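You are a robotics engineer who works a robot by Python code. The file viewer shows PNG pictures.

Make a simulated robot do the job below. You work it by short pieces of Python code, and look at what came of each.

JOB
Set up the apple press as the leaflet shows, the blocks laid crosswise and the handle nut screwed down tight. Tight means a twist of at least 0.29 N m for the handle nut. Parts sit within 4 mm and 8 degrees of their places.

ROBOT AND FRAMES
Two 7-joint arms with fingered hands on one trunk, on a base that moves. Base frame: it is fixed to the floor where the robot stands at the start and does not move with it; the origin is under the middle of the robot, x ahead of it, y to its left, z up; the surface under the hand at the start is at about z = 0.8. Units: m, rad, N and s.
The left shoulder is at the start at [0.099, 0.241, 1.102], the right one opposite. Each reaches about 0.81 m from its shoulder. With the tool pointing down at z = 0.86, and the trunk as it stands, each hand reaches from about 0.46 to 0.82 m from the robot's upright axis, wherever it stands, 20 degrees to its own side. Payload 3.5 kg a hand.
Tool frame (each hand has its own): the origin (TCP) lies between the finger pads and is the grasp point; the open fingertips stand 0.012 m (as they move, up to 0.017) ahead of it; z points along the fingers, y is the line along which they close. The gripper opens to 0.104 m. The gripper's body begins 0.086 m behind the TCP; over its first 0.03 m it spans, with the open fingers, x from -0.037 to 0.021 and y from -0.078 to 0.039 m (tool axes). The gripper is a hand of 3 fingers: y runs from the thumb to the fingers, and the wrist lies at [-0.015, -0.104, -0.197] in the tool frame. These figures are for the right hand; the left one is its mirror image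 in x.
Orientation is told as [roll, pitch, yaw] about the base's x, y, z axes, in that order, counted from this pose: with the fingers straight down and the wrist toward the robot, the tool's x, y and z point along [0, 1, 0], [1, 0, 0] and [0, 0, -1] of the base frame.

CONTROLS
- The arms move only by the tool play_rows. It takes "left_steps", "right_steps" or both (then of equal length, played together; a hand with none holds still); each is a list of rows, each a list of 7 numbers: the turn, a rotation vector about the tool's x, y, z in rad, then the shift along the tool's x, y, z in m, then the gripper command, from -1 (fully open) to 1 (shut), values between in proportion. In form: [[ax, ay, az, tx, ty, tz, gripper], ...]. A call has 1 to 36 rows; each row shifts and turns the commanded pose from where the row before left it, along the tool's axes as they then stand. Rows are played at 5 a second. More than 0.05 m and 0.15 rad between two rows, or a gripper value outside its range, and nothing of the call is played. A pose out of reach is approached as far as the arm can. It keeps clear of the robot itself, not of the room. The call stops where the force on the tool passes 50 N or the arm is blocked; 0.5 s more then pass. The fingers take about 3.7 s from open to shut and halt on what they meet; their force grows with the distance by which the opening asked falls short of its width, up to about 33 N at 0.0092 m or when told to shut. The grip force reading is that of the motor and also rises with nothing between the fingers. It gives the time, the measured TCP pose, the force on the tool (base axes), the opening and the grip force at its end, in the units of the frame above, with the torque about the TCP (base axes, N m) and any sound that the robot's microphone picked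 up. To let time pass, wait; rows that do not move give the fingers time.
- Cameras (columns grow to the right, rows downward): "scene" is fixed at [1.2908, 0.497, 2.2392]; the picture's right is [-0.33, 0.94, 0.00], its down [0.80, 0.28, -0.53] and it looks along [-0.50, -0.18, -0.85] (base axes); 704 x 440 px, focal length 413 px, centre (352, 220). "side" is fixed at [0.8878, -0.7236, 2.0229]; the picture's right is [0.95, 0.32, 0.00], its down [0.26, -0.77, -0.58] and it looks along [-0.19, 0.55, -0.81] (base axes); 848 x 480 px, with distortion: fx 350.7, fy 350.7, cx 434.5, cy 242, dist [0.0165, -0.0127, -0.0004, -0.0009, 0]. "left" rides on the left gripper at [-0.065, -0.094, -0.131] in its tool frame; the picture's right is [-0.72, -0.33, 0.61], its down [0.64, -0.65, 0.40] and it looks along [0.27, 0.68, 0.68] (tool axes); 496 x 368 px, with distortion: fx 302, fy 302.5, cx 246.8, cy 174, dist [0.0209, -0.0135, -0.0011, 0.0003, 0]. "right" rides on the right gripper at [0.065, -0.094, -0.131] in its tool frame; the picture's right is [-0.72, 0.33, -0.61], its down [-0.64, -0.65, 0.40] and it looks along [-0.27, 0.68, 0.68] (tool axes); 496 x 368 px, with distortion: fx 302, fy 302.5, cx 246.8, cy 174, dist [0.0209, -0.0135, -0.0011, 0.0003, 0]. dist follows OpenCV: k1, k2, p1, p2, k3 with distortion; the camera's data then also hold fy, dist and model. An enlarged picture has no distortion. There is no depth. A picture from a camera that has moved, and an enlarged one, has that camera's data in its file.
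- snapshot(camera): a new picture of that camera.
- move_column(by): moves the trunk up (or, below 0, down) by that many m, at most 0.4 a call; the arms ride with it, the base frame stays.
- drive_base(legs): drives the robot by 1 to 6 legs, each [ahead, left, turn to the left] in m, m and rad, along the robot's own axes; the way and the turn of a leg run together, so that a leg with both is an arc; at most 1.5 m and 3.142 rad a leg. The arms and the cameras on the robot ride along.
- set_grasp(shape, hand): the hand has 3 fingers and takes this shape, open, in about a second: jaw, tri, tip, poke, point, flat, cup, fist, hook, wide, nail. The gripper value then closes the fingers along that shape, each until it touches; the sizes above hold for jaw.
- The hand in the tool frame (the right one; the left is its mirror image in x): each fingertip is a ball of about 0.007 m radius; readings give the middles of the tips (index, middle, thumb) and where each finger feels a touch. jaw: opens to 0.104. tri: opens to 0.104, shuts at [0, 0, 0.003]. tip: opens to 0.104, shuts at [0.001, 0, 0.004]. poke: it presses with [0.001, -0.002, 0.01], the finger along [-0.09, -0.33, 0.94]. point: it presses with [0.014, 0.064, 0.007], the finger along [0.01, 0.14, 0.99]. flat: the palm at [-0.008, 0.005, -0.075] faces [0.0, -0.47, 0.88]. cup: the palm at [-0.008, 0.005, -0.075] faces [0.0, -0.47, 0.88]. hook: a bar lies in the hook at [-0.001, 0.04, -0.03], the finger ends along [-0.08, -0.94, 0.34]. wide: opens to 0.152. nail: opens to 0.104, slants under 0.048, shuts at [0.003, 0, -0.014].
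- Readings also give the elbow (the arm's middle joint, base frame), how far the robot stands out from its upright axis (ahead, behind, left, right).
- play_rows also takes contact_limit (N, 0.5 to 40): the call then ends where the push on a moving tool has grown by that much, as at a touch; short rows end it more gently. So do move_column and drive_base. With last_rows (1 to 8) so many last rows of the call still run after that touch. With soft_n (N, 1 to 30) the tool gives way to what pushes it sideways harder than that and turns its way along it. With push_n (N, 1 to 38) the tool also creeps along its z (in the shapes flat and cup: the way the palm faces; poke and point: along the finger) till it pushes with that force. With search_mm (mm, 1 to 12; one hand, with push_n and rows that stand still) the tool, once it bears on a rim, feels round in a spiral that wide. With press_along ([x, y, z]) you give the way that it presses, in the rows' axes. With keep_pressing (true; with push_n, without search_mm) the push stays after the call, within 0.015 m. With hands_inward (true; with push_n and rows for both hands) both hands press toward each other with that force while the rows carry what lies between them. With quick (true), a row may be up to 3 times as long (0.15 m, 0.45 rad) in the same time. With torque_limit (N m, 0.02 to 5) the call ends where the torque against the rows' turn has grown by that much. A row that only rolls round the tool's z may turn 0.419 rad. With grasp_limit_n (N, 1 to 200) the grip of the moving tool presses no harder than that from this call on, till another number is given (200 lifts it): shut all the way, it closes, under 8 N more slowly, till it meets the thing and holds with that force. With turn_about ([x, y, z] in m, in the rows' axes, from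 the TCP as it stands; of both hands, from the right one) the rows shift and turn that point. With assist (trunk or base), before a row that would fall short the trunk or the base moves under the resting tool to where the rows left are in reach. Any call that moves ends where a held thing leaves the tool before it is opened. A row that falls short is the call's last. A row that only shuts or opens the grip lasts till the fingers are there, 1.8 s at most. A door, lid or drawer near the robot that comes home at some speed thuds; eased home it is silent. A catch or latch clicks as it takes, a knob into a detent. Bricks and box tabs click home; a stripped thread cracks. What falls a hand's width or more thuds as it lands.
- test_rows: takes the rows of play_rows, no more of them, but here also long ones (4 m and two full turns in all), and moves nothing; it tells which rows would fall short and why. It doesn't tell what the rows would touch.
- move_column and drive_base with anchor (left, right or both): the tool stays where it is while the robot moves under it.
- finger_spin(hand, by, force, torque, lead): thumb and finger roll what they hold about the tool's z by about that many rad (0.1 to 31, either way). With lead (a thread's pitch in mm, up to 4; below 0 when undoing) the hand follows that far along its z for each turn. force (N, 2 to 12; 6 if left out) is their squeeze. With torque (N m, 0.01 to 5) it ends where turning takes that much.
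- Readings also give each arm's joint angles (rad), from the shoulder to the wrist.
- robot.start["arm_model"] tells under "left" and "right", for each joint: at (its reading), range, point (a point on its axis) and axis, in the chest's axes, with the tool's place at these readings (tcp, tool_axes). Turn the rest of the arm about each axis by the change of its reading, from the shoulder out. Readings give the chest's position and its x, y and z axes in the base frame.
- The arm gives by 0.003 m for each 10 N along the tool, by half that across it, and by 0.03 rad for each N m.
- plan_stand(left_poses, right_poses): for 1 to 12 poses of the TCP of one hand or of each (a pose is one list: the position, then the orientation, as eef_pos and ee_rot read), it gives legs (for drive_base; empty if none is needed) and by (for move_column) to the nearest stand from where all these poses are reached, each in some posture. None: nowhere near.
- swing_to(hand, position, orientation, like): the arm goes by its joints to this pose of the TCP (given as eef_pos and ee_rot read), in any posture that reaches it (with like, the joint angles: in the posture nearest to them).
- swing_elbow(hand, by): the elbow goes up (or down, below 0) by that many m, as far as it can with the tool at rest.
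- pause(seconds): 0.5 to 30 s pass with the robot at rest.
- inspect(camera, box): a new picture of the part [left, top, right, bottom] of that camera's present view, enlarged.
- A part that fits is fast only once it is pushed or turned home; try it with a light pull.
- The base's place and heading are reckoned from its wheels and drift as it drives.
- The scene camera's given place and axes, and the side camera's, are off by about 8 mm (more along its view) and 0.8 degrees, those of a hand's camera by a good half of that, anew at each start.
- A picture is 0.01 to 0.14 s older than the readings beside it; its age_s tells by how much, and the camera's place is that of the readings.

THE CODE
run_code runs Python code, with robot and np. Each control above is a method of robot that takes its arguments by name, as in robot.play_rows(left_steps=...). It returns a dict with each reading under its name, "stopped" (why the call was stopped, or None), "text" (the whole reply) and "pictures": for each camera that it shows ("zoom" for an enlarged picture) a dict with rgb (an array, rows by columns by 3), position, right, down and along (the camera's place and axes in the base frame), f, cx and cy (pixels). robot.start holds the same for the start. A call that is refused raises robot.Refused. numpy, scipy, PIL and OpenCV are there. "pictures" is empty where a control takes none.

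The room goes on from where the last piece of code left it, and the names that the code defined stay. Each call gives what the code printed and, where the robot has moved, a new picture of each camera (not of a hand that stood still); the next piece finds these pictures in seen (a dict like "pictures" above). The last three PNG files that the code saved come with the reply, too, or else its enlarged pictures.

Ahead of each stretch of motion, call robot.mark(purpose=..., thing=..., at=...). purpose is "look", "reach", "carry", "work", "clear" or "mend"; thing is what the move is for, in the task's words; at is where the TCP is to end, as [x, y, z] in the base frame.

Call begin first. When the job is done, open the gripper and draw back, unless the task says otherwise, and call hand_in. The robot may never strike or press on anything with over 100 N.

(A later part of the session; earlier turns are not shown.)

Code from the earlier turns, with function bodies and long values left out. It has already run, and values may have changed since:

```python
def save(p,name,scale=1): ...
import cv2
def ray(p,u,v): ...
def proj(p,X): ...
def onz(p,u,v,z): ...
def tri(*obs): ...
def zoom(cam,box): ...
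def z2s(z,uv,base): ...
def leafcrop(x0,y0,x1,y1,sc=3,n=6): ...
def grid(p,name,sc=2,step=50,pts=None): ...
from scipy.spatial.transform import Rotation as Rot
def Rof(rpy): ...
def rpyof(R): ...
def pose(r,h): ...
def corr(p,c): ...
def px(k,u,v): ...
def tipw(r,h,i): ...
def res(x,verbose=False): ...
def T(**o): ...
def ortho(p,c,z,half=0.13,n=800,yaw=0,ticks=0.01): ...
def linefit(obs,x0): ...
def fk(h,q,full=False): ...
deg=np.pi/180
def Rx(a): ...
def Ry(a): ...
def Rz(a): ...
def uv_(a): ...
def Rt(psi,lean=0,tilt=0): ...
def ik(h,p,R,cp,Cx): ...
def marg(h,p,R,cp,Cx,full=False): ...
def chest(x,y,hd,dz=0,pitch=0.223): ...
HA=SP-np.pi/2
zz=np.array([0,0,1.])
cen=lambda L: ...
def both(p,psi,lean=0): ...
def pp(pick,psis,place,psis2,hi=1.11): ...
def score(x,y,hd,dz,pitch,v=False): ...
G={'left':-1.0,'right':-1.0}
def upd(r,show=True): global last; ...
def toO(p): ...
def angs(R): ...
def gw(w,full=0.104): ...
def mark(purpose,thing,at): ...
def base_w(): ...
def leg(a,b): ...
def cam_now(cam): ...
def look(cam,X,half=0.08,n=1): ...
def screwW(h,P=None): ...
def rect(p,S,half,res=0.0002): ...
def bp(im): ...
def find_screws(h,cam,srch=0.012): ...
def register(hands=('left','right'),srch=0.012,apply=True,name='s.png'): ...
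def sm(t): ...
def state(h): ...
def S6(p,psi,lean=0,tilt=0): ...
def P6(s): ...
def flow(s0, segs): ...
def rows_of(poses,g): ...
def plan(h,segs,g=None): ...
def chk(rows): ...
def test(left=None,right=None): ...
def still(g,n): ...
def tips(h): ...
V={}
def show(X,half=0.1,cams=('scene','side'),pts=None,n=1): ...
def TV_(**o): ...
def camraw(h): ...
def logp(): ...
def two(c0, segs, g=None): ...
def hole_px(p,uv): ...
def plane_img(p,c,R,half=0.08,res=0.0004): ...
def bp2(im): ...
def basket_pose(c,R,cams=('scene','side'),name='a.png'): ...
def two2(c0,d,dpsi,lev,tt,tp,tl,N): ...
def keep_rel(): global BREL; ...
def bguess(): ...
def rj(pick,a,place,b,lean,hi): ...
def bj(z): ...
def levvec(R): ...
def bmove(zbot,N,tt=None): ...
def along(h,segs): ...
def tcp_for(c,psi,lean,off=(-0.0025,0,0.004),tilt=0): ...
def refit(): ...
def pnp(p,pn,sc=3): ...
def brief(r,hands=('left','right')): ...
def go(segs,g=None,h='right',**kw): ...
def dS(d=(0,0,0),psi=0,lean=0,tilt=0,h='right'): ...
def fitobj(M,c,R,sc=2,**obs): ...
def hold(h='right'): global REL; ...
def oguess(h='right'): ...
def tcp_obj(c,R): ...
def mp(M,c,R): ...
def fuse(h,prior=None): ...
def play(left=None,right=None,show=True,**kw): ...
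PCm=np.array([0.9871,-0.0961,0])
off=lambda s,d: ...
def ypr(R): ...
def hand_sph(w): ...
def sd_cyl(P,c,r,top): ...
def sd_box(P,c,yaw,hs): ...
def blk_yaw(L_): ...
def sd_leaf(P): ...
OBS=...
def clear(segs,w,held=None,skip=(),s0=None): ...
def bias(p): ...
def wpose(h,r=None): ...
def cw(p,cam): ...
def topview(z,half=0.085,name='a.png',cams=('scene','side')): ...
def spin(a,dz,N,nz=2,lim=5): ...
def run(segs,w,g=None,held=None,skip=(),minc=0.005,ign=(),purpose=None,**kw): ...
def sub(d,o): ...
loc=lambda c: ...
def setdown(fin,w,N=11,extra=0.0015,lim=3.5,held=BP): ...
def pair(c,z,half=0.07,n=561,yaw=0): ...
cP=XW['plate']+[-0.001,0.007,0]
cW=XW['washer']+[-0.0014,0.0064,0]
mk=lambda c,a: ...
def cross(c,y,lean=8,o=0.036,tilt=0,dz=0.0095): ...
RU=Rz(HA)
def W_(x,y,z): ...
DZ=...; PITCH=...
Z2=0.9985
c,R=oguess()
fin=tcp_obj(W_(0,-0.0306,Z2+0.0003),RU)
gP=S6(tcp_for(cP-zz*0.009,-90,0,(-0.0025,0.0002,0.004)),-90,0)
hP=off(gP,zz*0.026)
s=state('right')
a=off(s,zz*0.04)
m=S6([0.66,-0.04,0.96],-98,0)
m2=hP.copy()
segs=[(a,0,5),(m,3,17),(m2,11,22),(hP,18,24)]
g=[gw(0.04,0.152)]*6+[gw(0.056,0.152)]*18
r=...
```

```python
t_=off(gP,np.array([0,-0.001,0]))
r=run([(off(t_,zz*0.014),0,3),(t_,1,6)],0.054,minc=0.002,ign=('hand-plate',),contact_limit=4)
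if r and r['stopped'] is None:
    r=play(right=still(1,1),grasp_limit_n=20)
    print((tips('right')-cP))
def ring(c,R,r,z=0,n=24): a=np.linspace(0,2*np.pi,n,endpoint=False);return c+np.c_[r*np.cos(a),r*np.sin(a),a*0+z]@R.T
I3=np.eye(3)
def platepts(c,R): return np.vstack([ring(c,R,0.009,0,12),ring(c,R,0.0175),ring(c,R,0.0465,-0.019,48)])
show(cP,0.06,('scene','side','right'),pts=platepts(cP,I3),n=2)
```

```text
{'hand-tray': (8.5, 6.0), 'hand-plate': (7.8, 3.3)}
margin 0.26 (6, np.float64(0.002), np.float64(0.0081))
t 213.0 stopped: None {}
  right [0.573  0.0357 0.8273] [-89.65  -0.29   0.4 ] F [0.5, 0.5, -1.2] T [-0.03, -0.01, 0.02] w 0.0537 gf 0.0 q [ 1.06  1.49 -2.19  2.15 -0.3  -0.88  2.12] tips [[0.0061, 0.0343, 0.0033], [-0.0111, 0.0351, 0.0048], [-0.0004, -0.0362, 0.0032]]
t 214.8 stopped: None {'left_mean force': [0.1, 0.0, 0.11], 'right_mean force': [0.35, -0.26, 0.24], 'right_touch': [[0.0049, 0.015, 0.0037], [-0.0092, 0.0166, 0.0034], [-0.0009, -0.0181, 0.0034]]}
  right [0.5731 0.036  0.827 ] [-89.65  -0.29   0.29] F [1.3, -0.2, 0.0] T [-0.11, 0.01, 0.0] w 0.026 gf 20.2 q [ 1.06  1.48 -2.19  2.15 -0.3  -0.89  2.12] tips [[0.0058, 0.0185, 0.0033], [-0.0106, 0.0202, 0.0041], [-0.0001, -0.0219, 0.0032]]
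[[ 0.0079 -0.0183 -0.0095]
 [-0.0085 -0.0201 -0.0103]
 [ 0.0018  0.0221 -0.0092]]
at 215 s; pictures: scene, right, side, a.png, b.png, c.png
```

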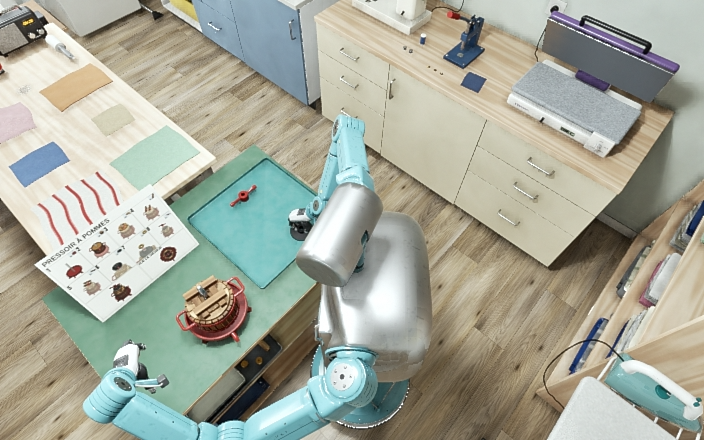

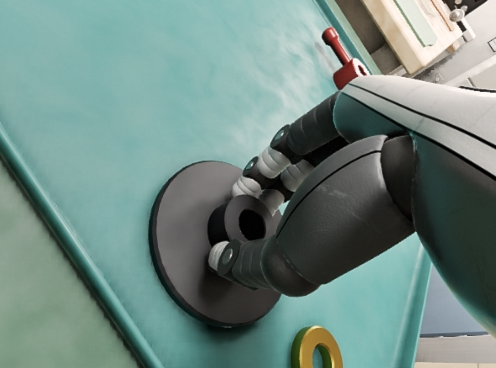

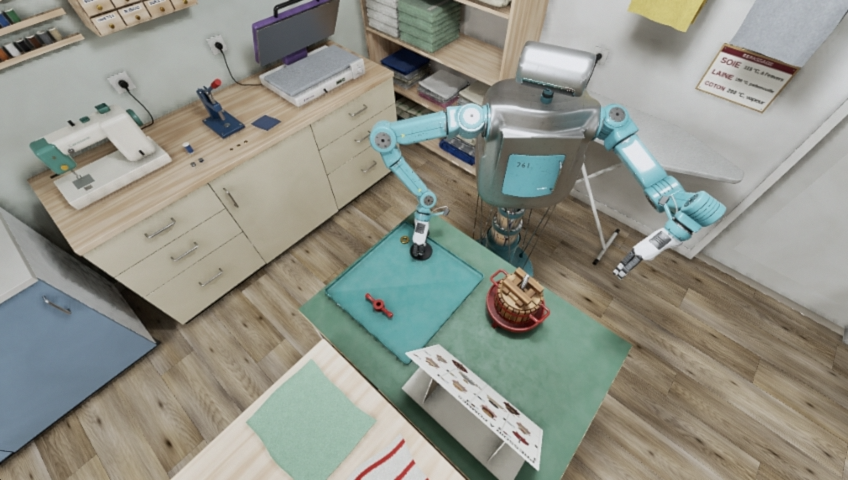

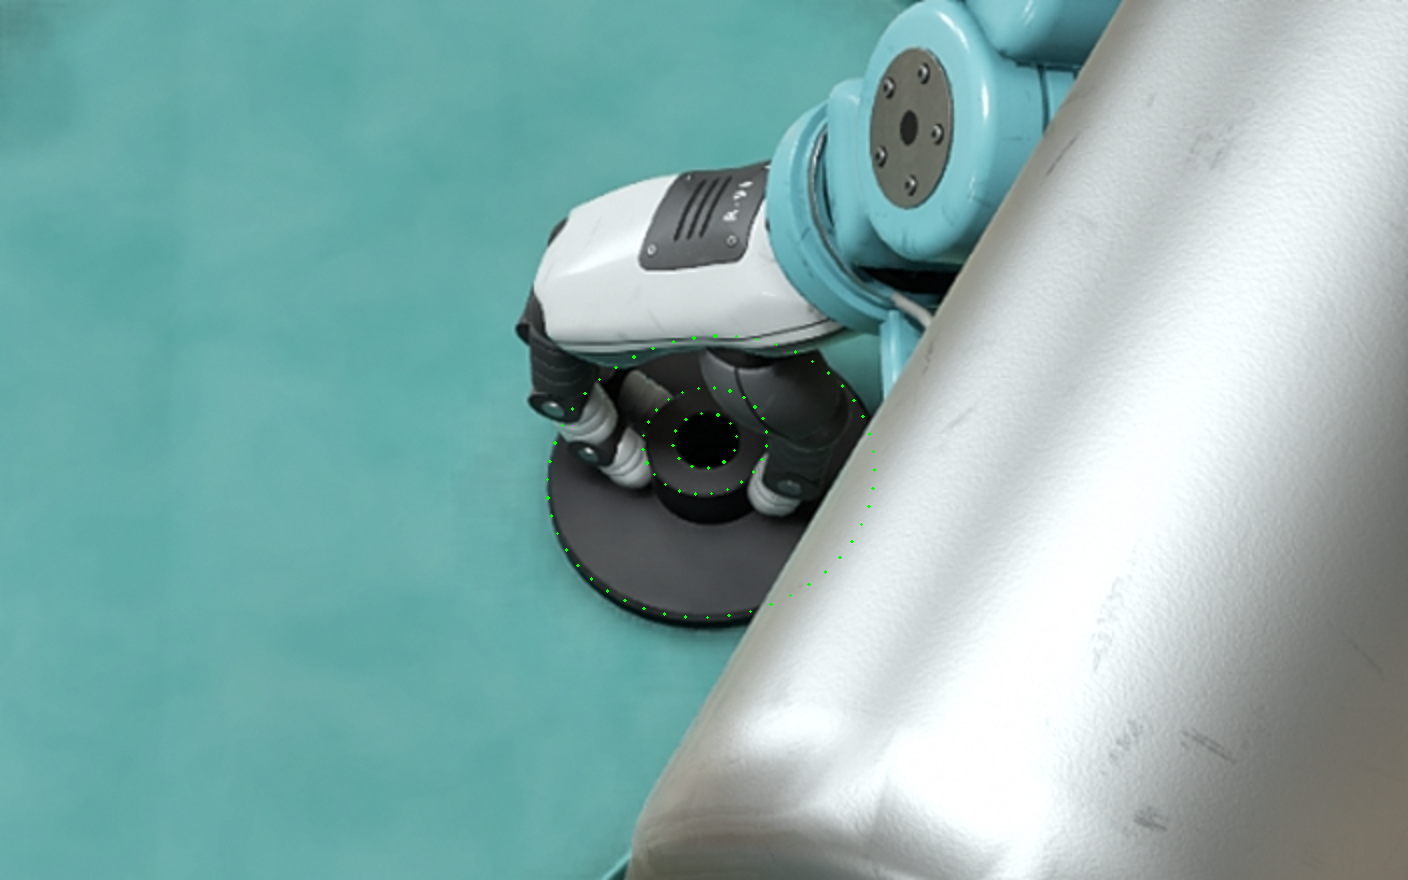

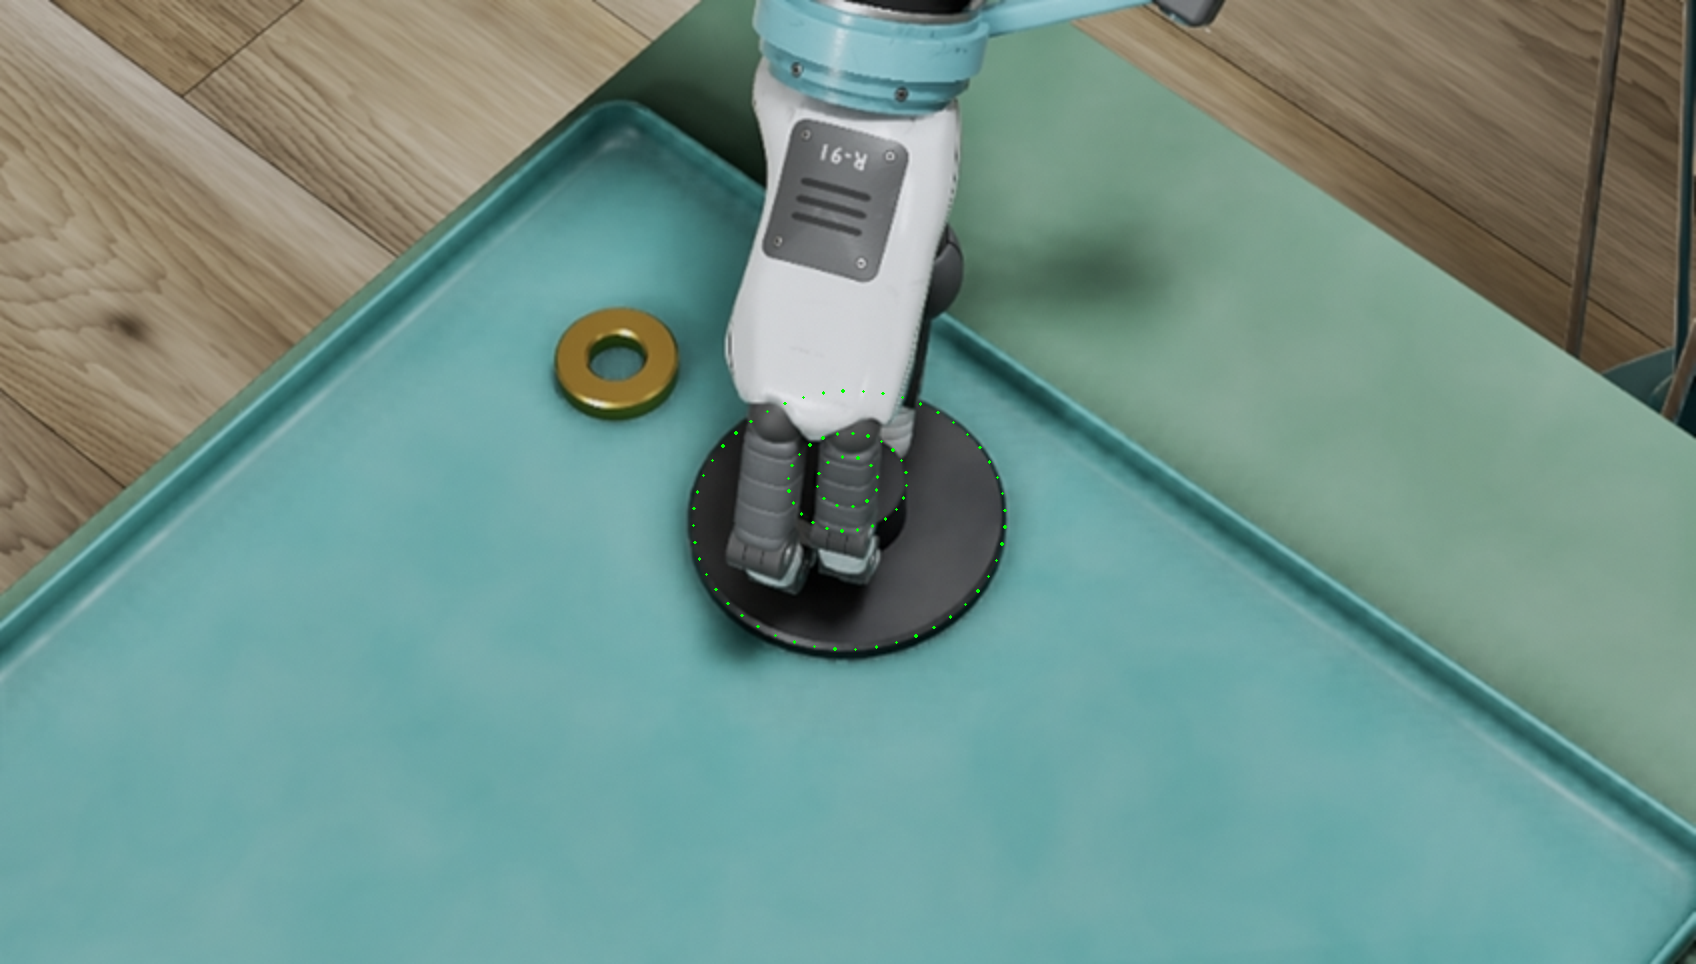

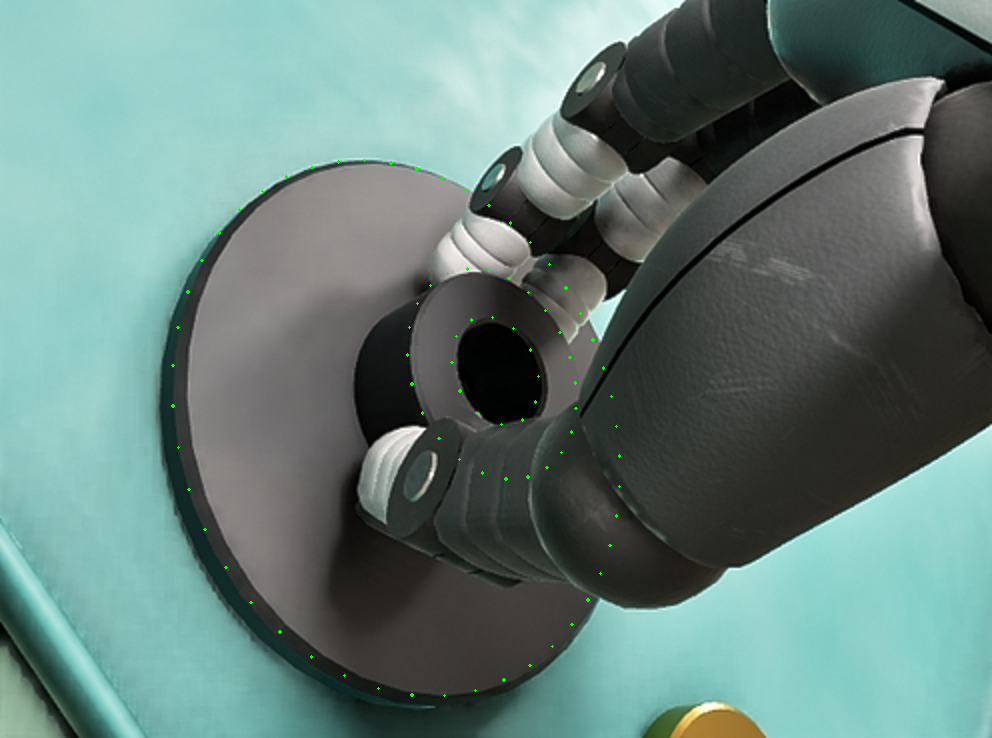

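```python
oc=cP+np.array([-0.0003,0.0004,0]);oR=I3.copy();hold();OBS.pop('plate',None)
PP=np.vstack([ring(np.zeros(3),I3,r_,-0.025,24) for r_ in(0.0,0.012,0.024,0.036,0.047)])
ZT=1.058
hov=tcp_obj(PCm+zz*(ZT+0.025+0.014),Rz(60*deg));print(hov[:3],hov[3:]/deg)
s=state('right');up=off(s,zz*0.05)
m=hov.copy();m[:3]=[0.72,-0.09,1.04];m[3]=-70*deg
h2=off(hov,zz*0.02)
segs=[(up,0,6),(m,2,17),(h2,9,26),(hov,23,28)]
print(along('right',segs))
r=run(segs,0.026,held=PP,minc=0.012,ign=('hand-tray','obj-tray'),purpose=('carry','plate',PCm+zz*1.018))
c,R=oguess();print(loc(c),Rot.from_matrix(R).as_euler('ZYX')/deg);show(c-zz*0.015,0.06,('scene','side','right'),pts=platepts(c,R),n=3)
```

```text
[ 0.9885 -0.0942  1.0909] [-29.6532  -0.2865   0.2865]
[0.35, 0.34, 0.31, 0.27, 0.22, 0.17, 0.14, 0.13, 0.11, 0.11, 0.11, 0.12, 0.15, 0.18, 0.23, 0.28, 0.33, 0.38, 0.42, 0.48, 0.53, 0.59, 0.64, 0.69, 0.73, 0.76, 0.76, 0.76, 0.76]
{'hand-spindle': (24.7, 28.0), 'obj-spindle': (14.0, 28.0), 'hand-tray': (7.2, 0.0), 'obj-tray': (-0.5, 0.0)}
margin 0.11 (28, np.float64(0.073), np.float64(0.0347))
t 220.7 stopped: None {'right_touch': [[0.006, 0.0149, 0.0039], [-0.0094, 0.0158, 0.0043], [-0.0016, -0.0182, 0.0027]]}
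  right [ 0.9835 -0.0937  1.0935] [-29.89  -0.34   0.11] F [0.6, 0.0, -5.2] T [0.02, -0.02, 0.01] w 0.0254 gf 19.9 q [ 1.6   0.6  -1.51  1.76  1.24 -1.04  0.52] tips [[0.0058, 0.0185, 0.0033], [-0.0109, 0.0218, 0.004], [0.0001, -0.0235, 0.0025]]
[-0.0046 -0.002   1.0996] [59.7596  0.0563 -0.1722]
at 221 s; pictures: scene, right, side, a.png, b.png, c.png
```

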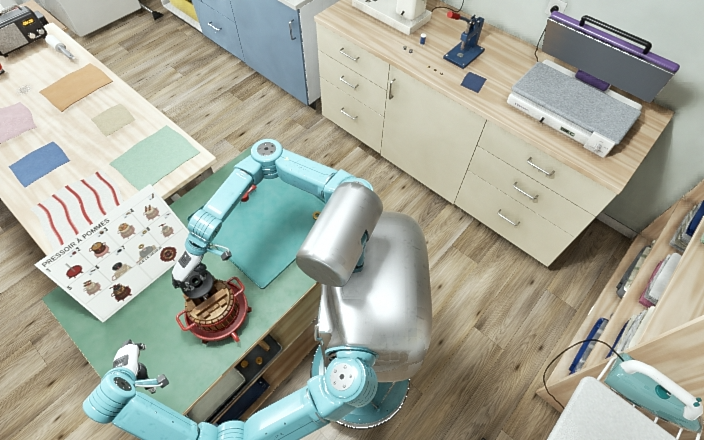

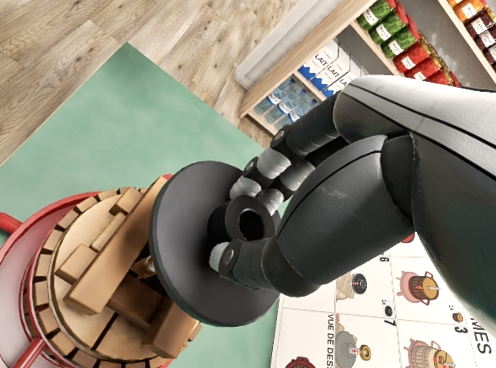

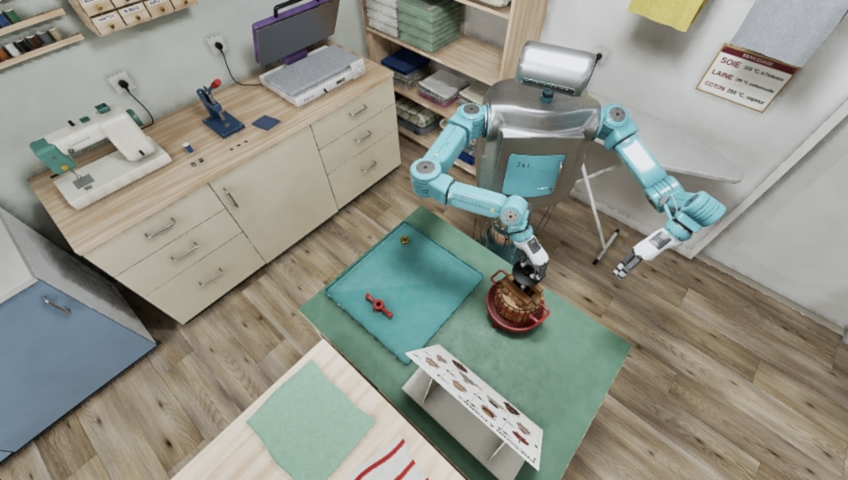

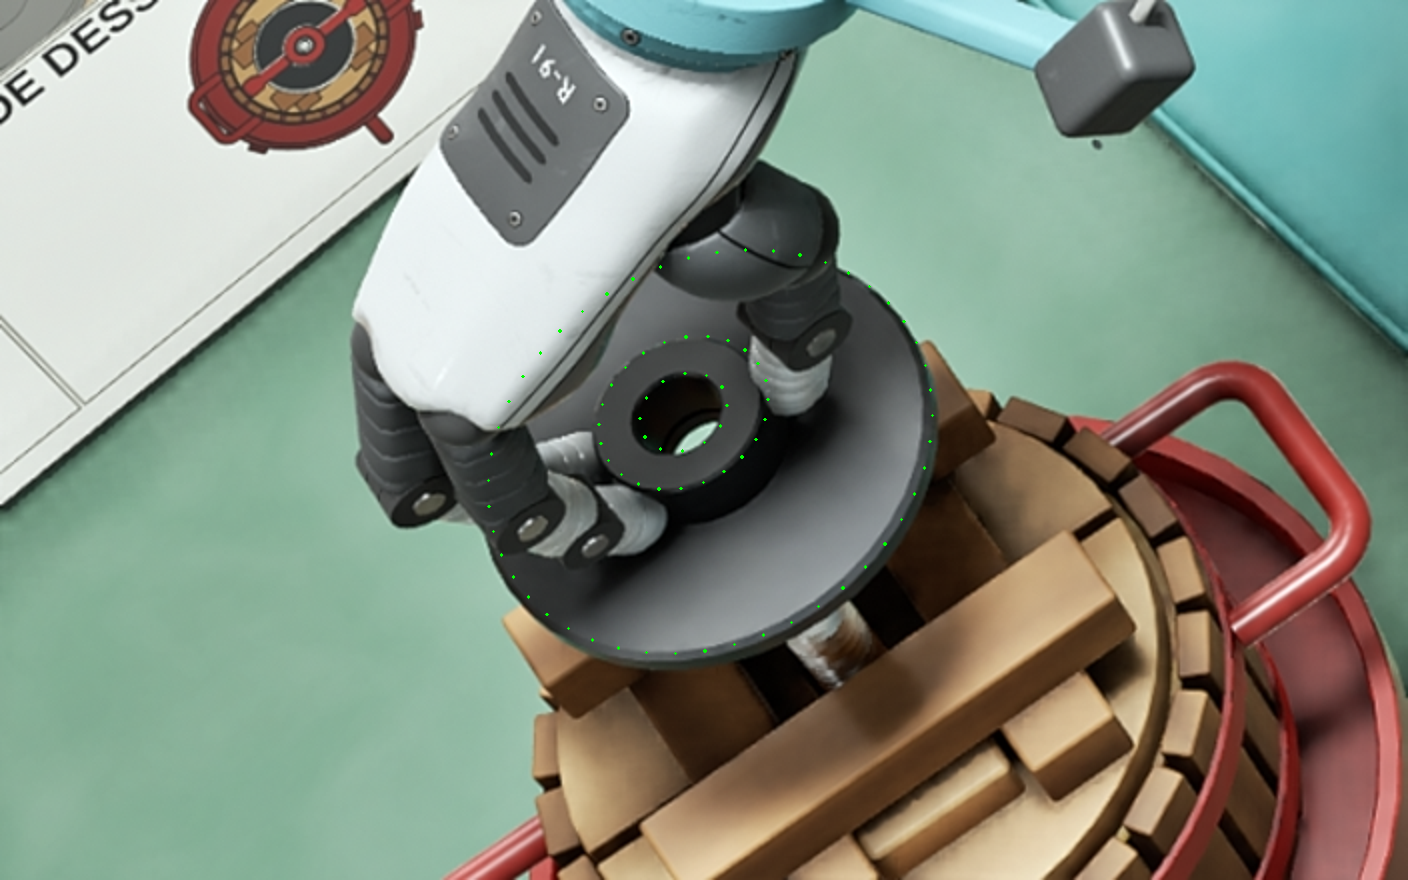

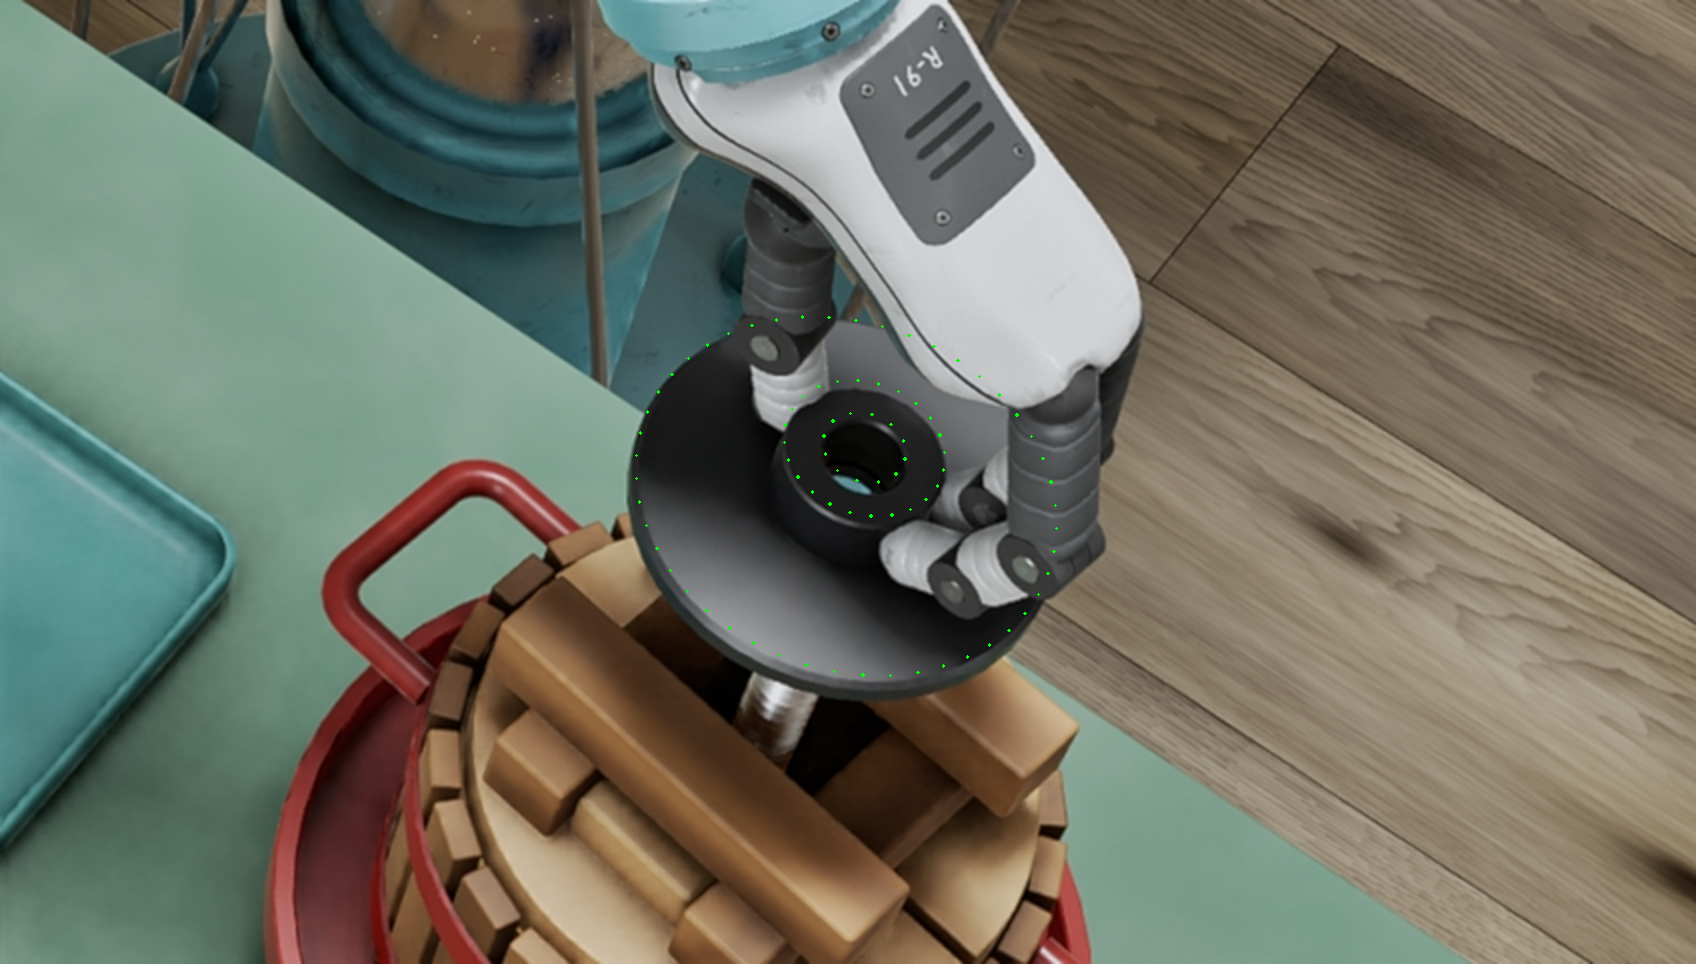

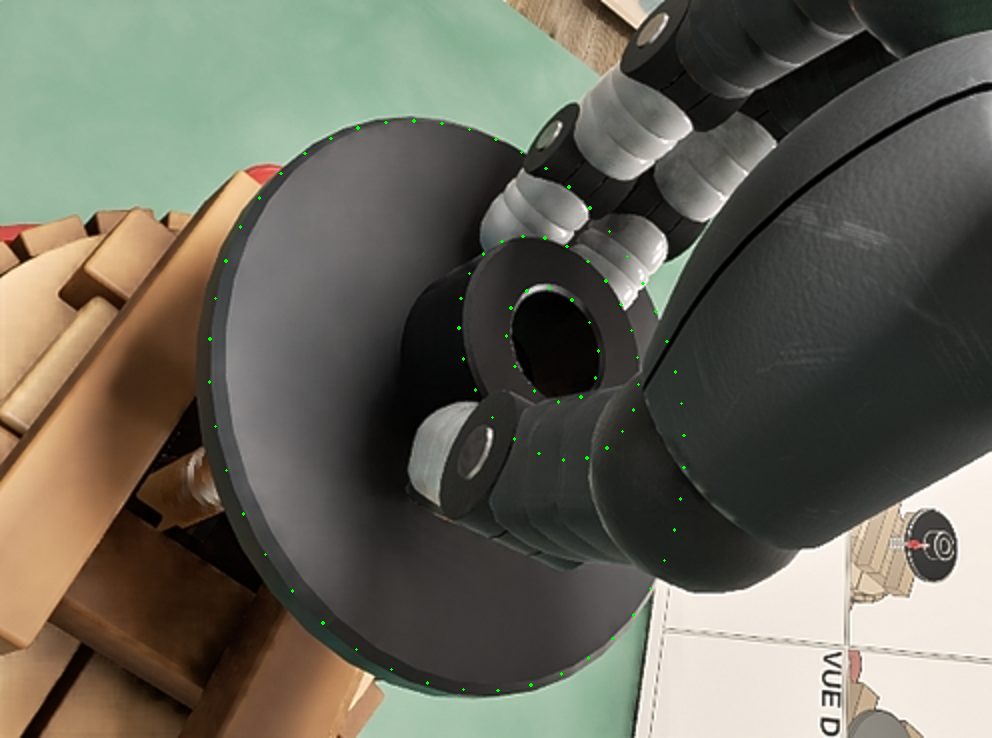

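```python
oc=np.array(TV_(scene=(678,414),side=(864,457))[0]);print(loc(oc));oR=R;hold()
def circview(z,half=0.05,name='a.png',rs=(0.009,0.0175),c=None,gam=0.6,N=801):
    ims=[]
    for k in('scene','side'):
        V[k]=look(k,PCm+zz*z,half,3)
        xs=np.linspace(-half,half,N);X,Y=np.meshgrid(xs,-xs);P=PCm+np.c_[X.ravel(),Y.ravel(),0*X.ravel()]@Rz(HA).T+zz*z
        uv=proj(V[k],P).astype(np.float32)
        im=cv2.remap(V[k]['rgb'],uv[:,0].reshape(N,N),uv[:,1].reshape(N,N),cv2.INTER_CUBIC);im=(255*(im/255.)**gam).astype(np.uint8)
        for r_ in rs:
            for a in np.linspace(0,2*np.pi,36,endpoint=False): cv2.circle(im,(int(round(N//2+r_/half*(N//2)*np.cos(a))),int(round(N//2+r_/half*(N//2)*np.sin(a)))),1,(0,255,0),-1)
        cv2.drawMarker(im,(N//2,N//2),(255,255,0),cv2.MARKER_CROSS,14,1);ims.append(im)
    save(np.hstack(ims),name)
import cv2
RP=Rz(60*deg)
t_=tcp_obj(PCm+zz*(ZT+0.025+0.004),RP)
r=go([(t_,0,4)])
circview(ZT+0.029);circview(ZT+0.029-0.0175,name='b.png',rs=(0.0455,))
```

```text
[-0.0034 -0.0031  1.0983]
t 221.9 stopped: None {'right_touch': [[0.0051, 0.0145, 0.0036], [-0.0098, 0.0162, 0.0034], [-0.001, -0.0183, 0.0027]]}
  right [ 0.988  -0.093   1.0815] [-29.78  -0.34   0.11] F [0.3, -0.5, -4.1] T [0.01, 0.02, 0.01] w 0.0256 gf 19.5 q [ 1.57  0.58 -1.52  1.75  1.21 -1.02  0.53] tips [[0.0058, 0.0185, 0.0033], [-0.0107, 0.0198, 0.0039], [0.0014, -0.0226, 0.0027]]
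at 222 s; pictures: scene, right, side, a.png, b.png
```

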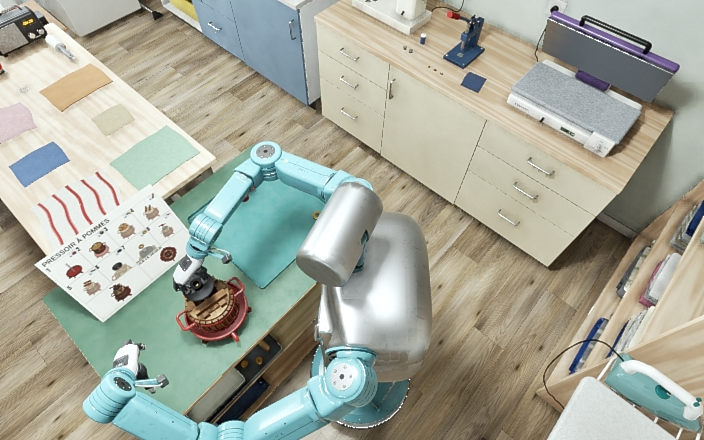

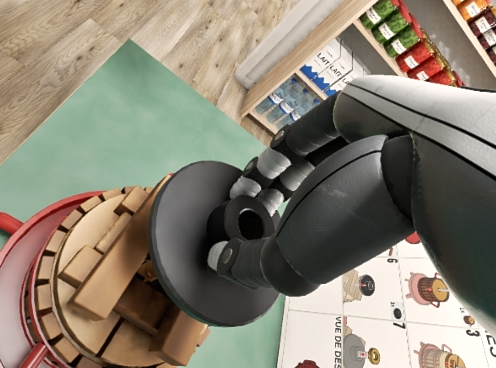

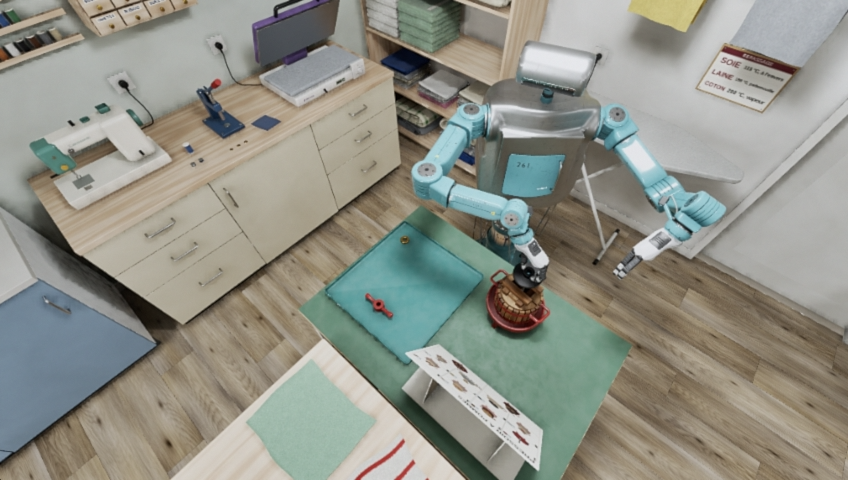

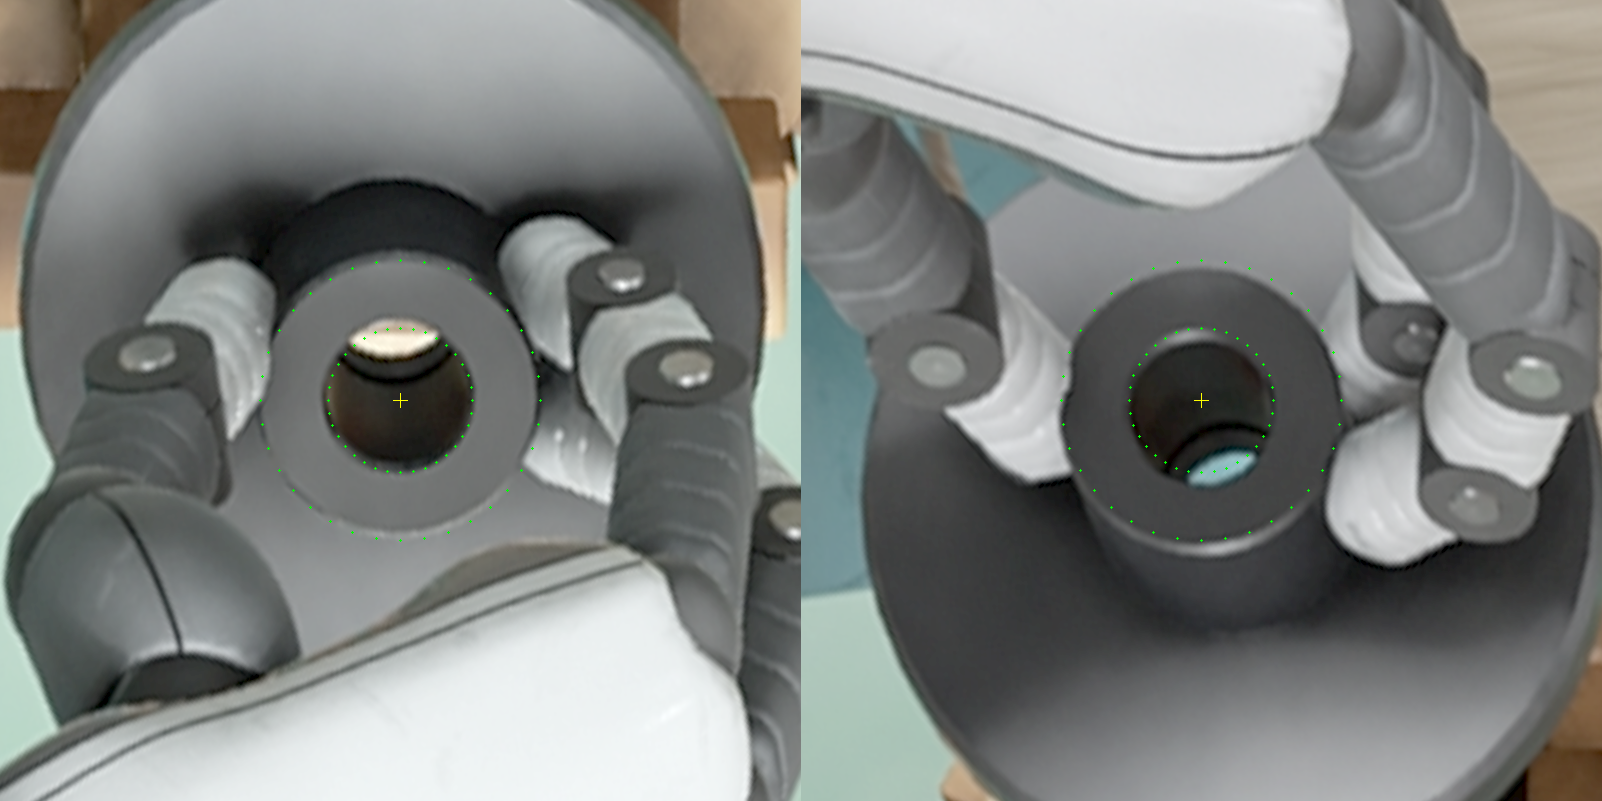

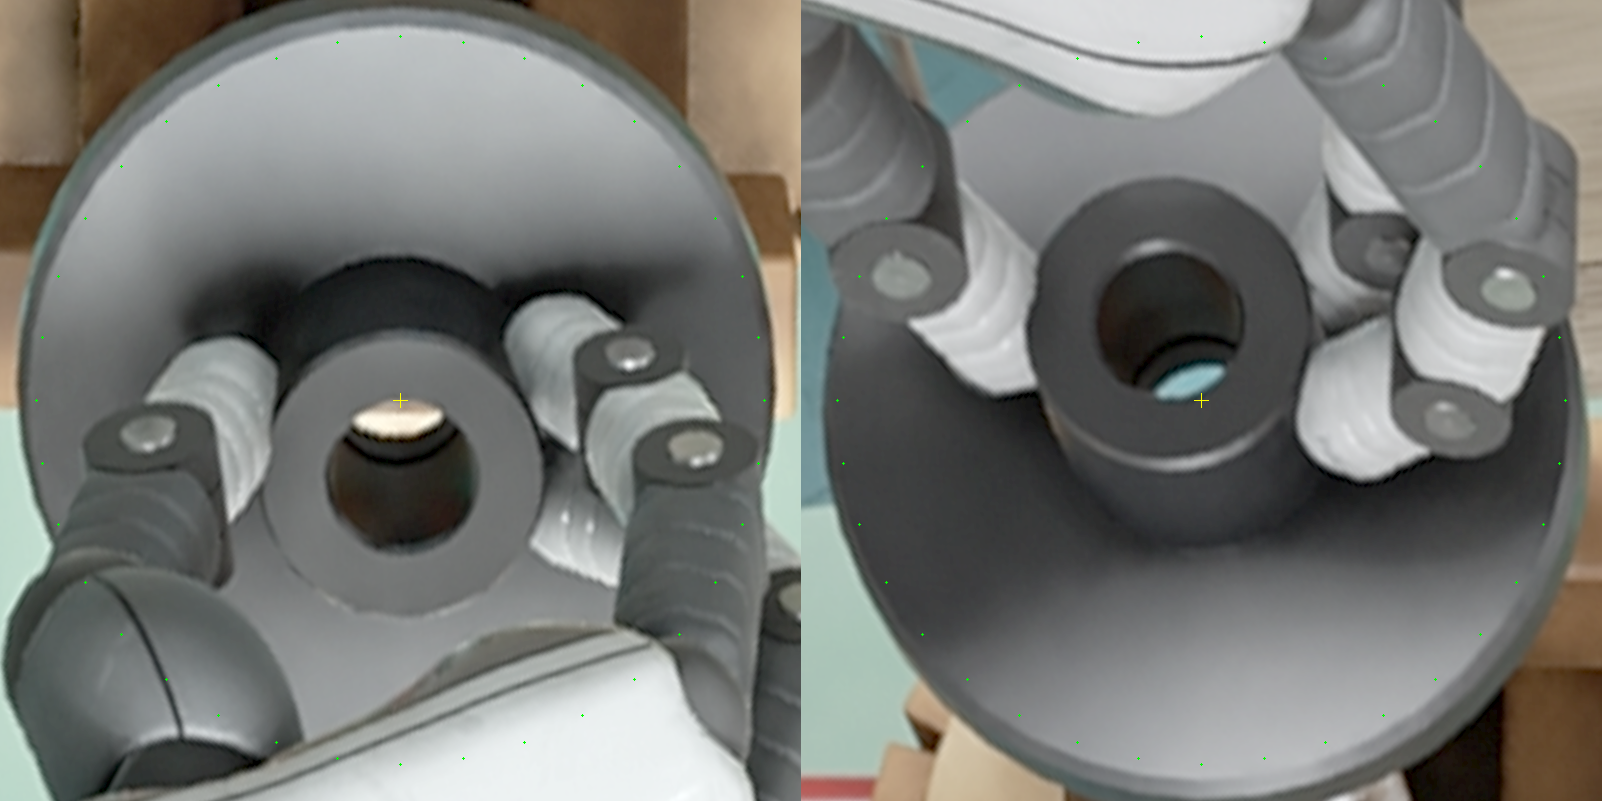

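```python
s=state('right');oc=W_(-0.0002,-0.0002,1.0855);oR=RP;hold()
fin=off(s,np.array([0,0,-0.0630])+Rz(HA)@np.array([0.0002,0.0002,0]))
clear([(fin,0,17)],[0.026,0.05])
r=go([(fin,0,17)],contact_limit=5.5)
c,R=oguess();print(loc(c));circview(c[2],half=0.07);V['left']=look('left',c,0.07,2);grid(V['left'],'b.png',2)
```

```text
{'hand-spindle': (5.4, 17.0), 'hand-up1': (12.3, 17.0), 'hand-up2': (14.0, 17.0)}
t 225.6 stopped: None {'right_touch': [[0.0052, 0.015, 0.0043], [-0.0085, 0.0159, 0.0032], [-0.0005, -0.0178, 0.0033]]}
  right [ 0.9884 -0.0931  1.0197] [-29.9   -0.34   0.  ] F [-0.4, 0.7, -0.7] T [0.02, 0.0, -0.01] w 0.0256 gf 20.1 q [ 1.48  0.58 -1.59  1.72  1.09 -0.91  0.56] tips [[0.0058, 0.0185, 0.0033], [-0.0114, 0.0206, 0.0032], [0.0005, -0.0232, 0.0032]]
[ 0.0002 -0.0001  1.0237]
at 226 s; pictures: scene, right, side, a.png, b.png
```

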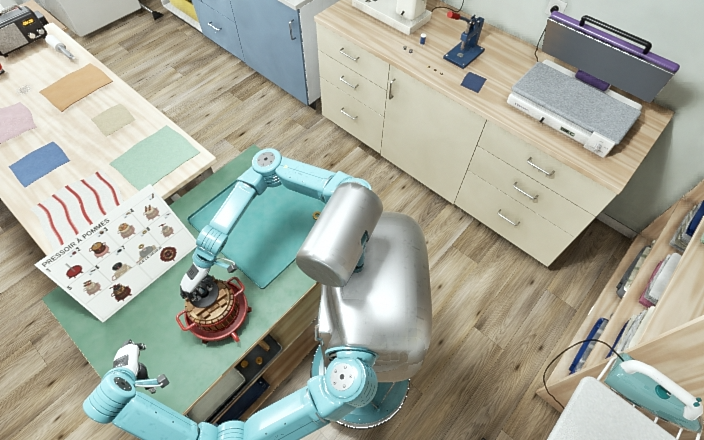

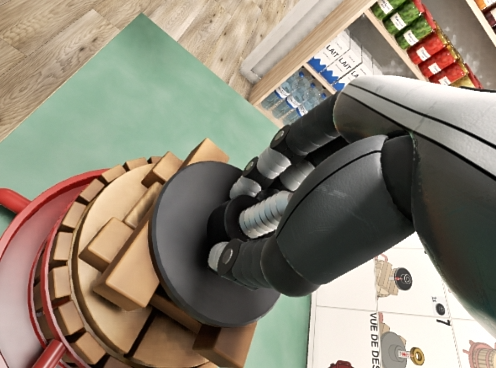

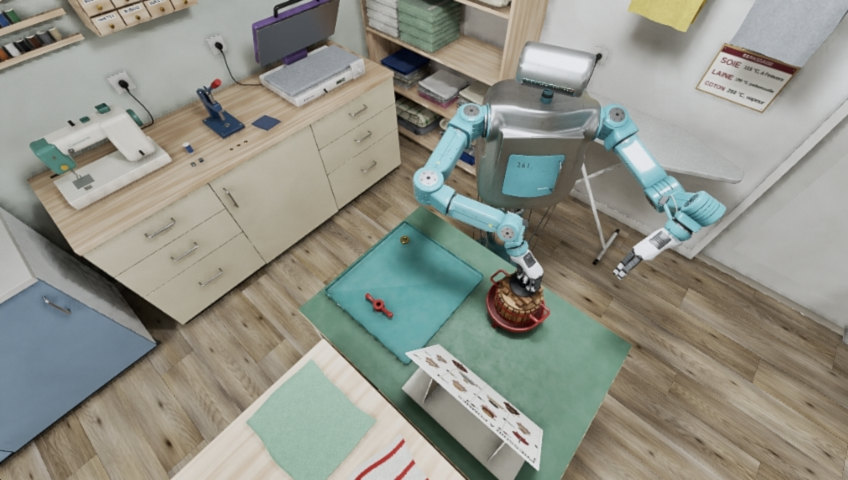

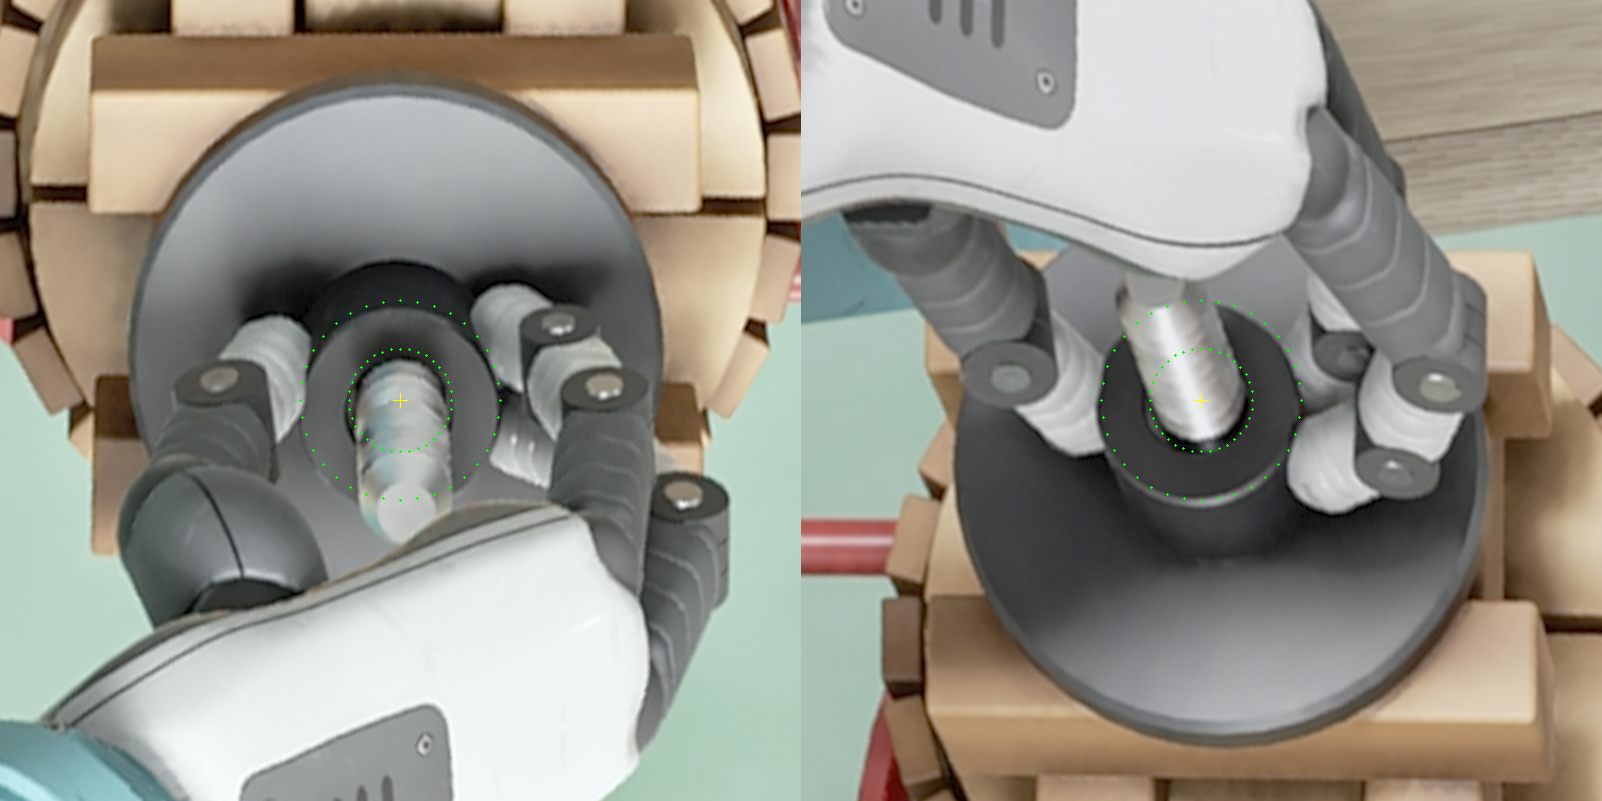

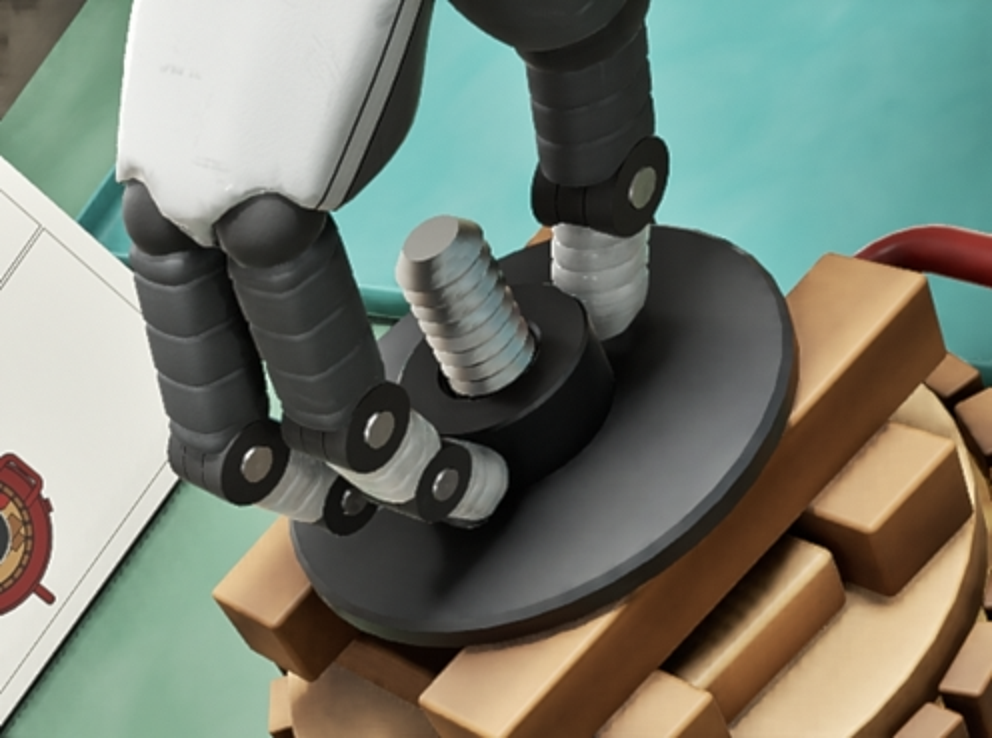

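```python
ZH=1.025
for ps in(-60,-75,-90,-120):
    g_=S6(np.r_[cW[:2],0.822],ps,0);print(ps,round(float(marg('right',*P6(g_),*chest(*base_w(),DZ,PITCH))),2),end=' ');clear([(g_,0,2)],0.048,s0=off(g_,zz*0.02))
s=state('right');mark('clear','plate',s[:3]+zz*0.065)
r=play(right=still(gw(0.052,0.152),1))
if r['right_grip_width']>0.047:
    r=run([(off(state('right'),zz*0.065),0,6)],0.052)
    r=robot.set_grasp(shape='nail',hand='right');upd(r,False);G['right']=-1.0;fuse('right');fuse('left');print(r['right_fingertips'],r['right_grip_width'],state('right'))
circview(ZH,half=0.07)
```

```text
-60 0.61 {'hand-tray': (2.3, 2.0)}
-75 0.54 {'hand-tray': (2.3, 2.0)}
-90 0.48 {'hand-tray': (2.3, 2.0)}
-120 0.38 {'hand-tray': (2.3, 2.0)}
t 227.4 stopped: None {'left_mean force': [0.0, 0.0, -0.05], 'right_mean force': [0.03, 0.32, 0.54]}
  right [ 0.9879 -0.0931  1.0189] [-29.9   -0.34   0.  ] F [0.4, 0.1, 0.2] T [0.02, -0.02, -0.01] w 0.0529 gf 0.1 q [ 1.48  0.57 -1.59  1.72  1.09 -0.91  0.56] tips [[0.0055, 0.0337, 0.004], [-0.0107, 0.0333, 0.0033], [0.0, -0.0348, 0.0027]]
{'hand-spindle': (18.2, 0.0), 'hand-up1': (12.9, 0.0), 'hand-up2': (14.2, 0.0)}
margin 0.75 (6, np.float64(0.0), np.float64(0.0156))
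t 229.0 stopped: None {}
  right [ 0.9884 -0.0921  1.0843] [-29.9   -0.34   0.  ] F [0.7, 0.1, -0.2] T [0.03, -0.01, 0.06] w 0.0529 gf 0.0 q [ 1.58  0.58 -1.52  1.76  1.21 -1.03  0.53] tips [[0.0057, 0.0337, 0.0032], [-0.0107, 0.0333, 0.0033], [0.0, -0.0348, 0.0027]]
[[0.0003, 0.0584, 0.0025], [-0.0085, -0.0052, -0.0426], [0.0006, -0.059, 0.0015]] 0.0926 [ 0.989  -0.0916  1.0843 -0.5218 -0.006   0.    ]
at 234 s; pictures: scene, right, side, a.png
```

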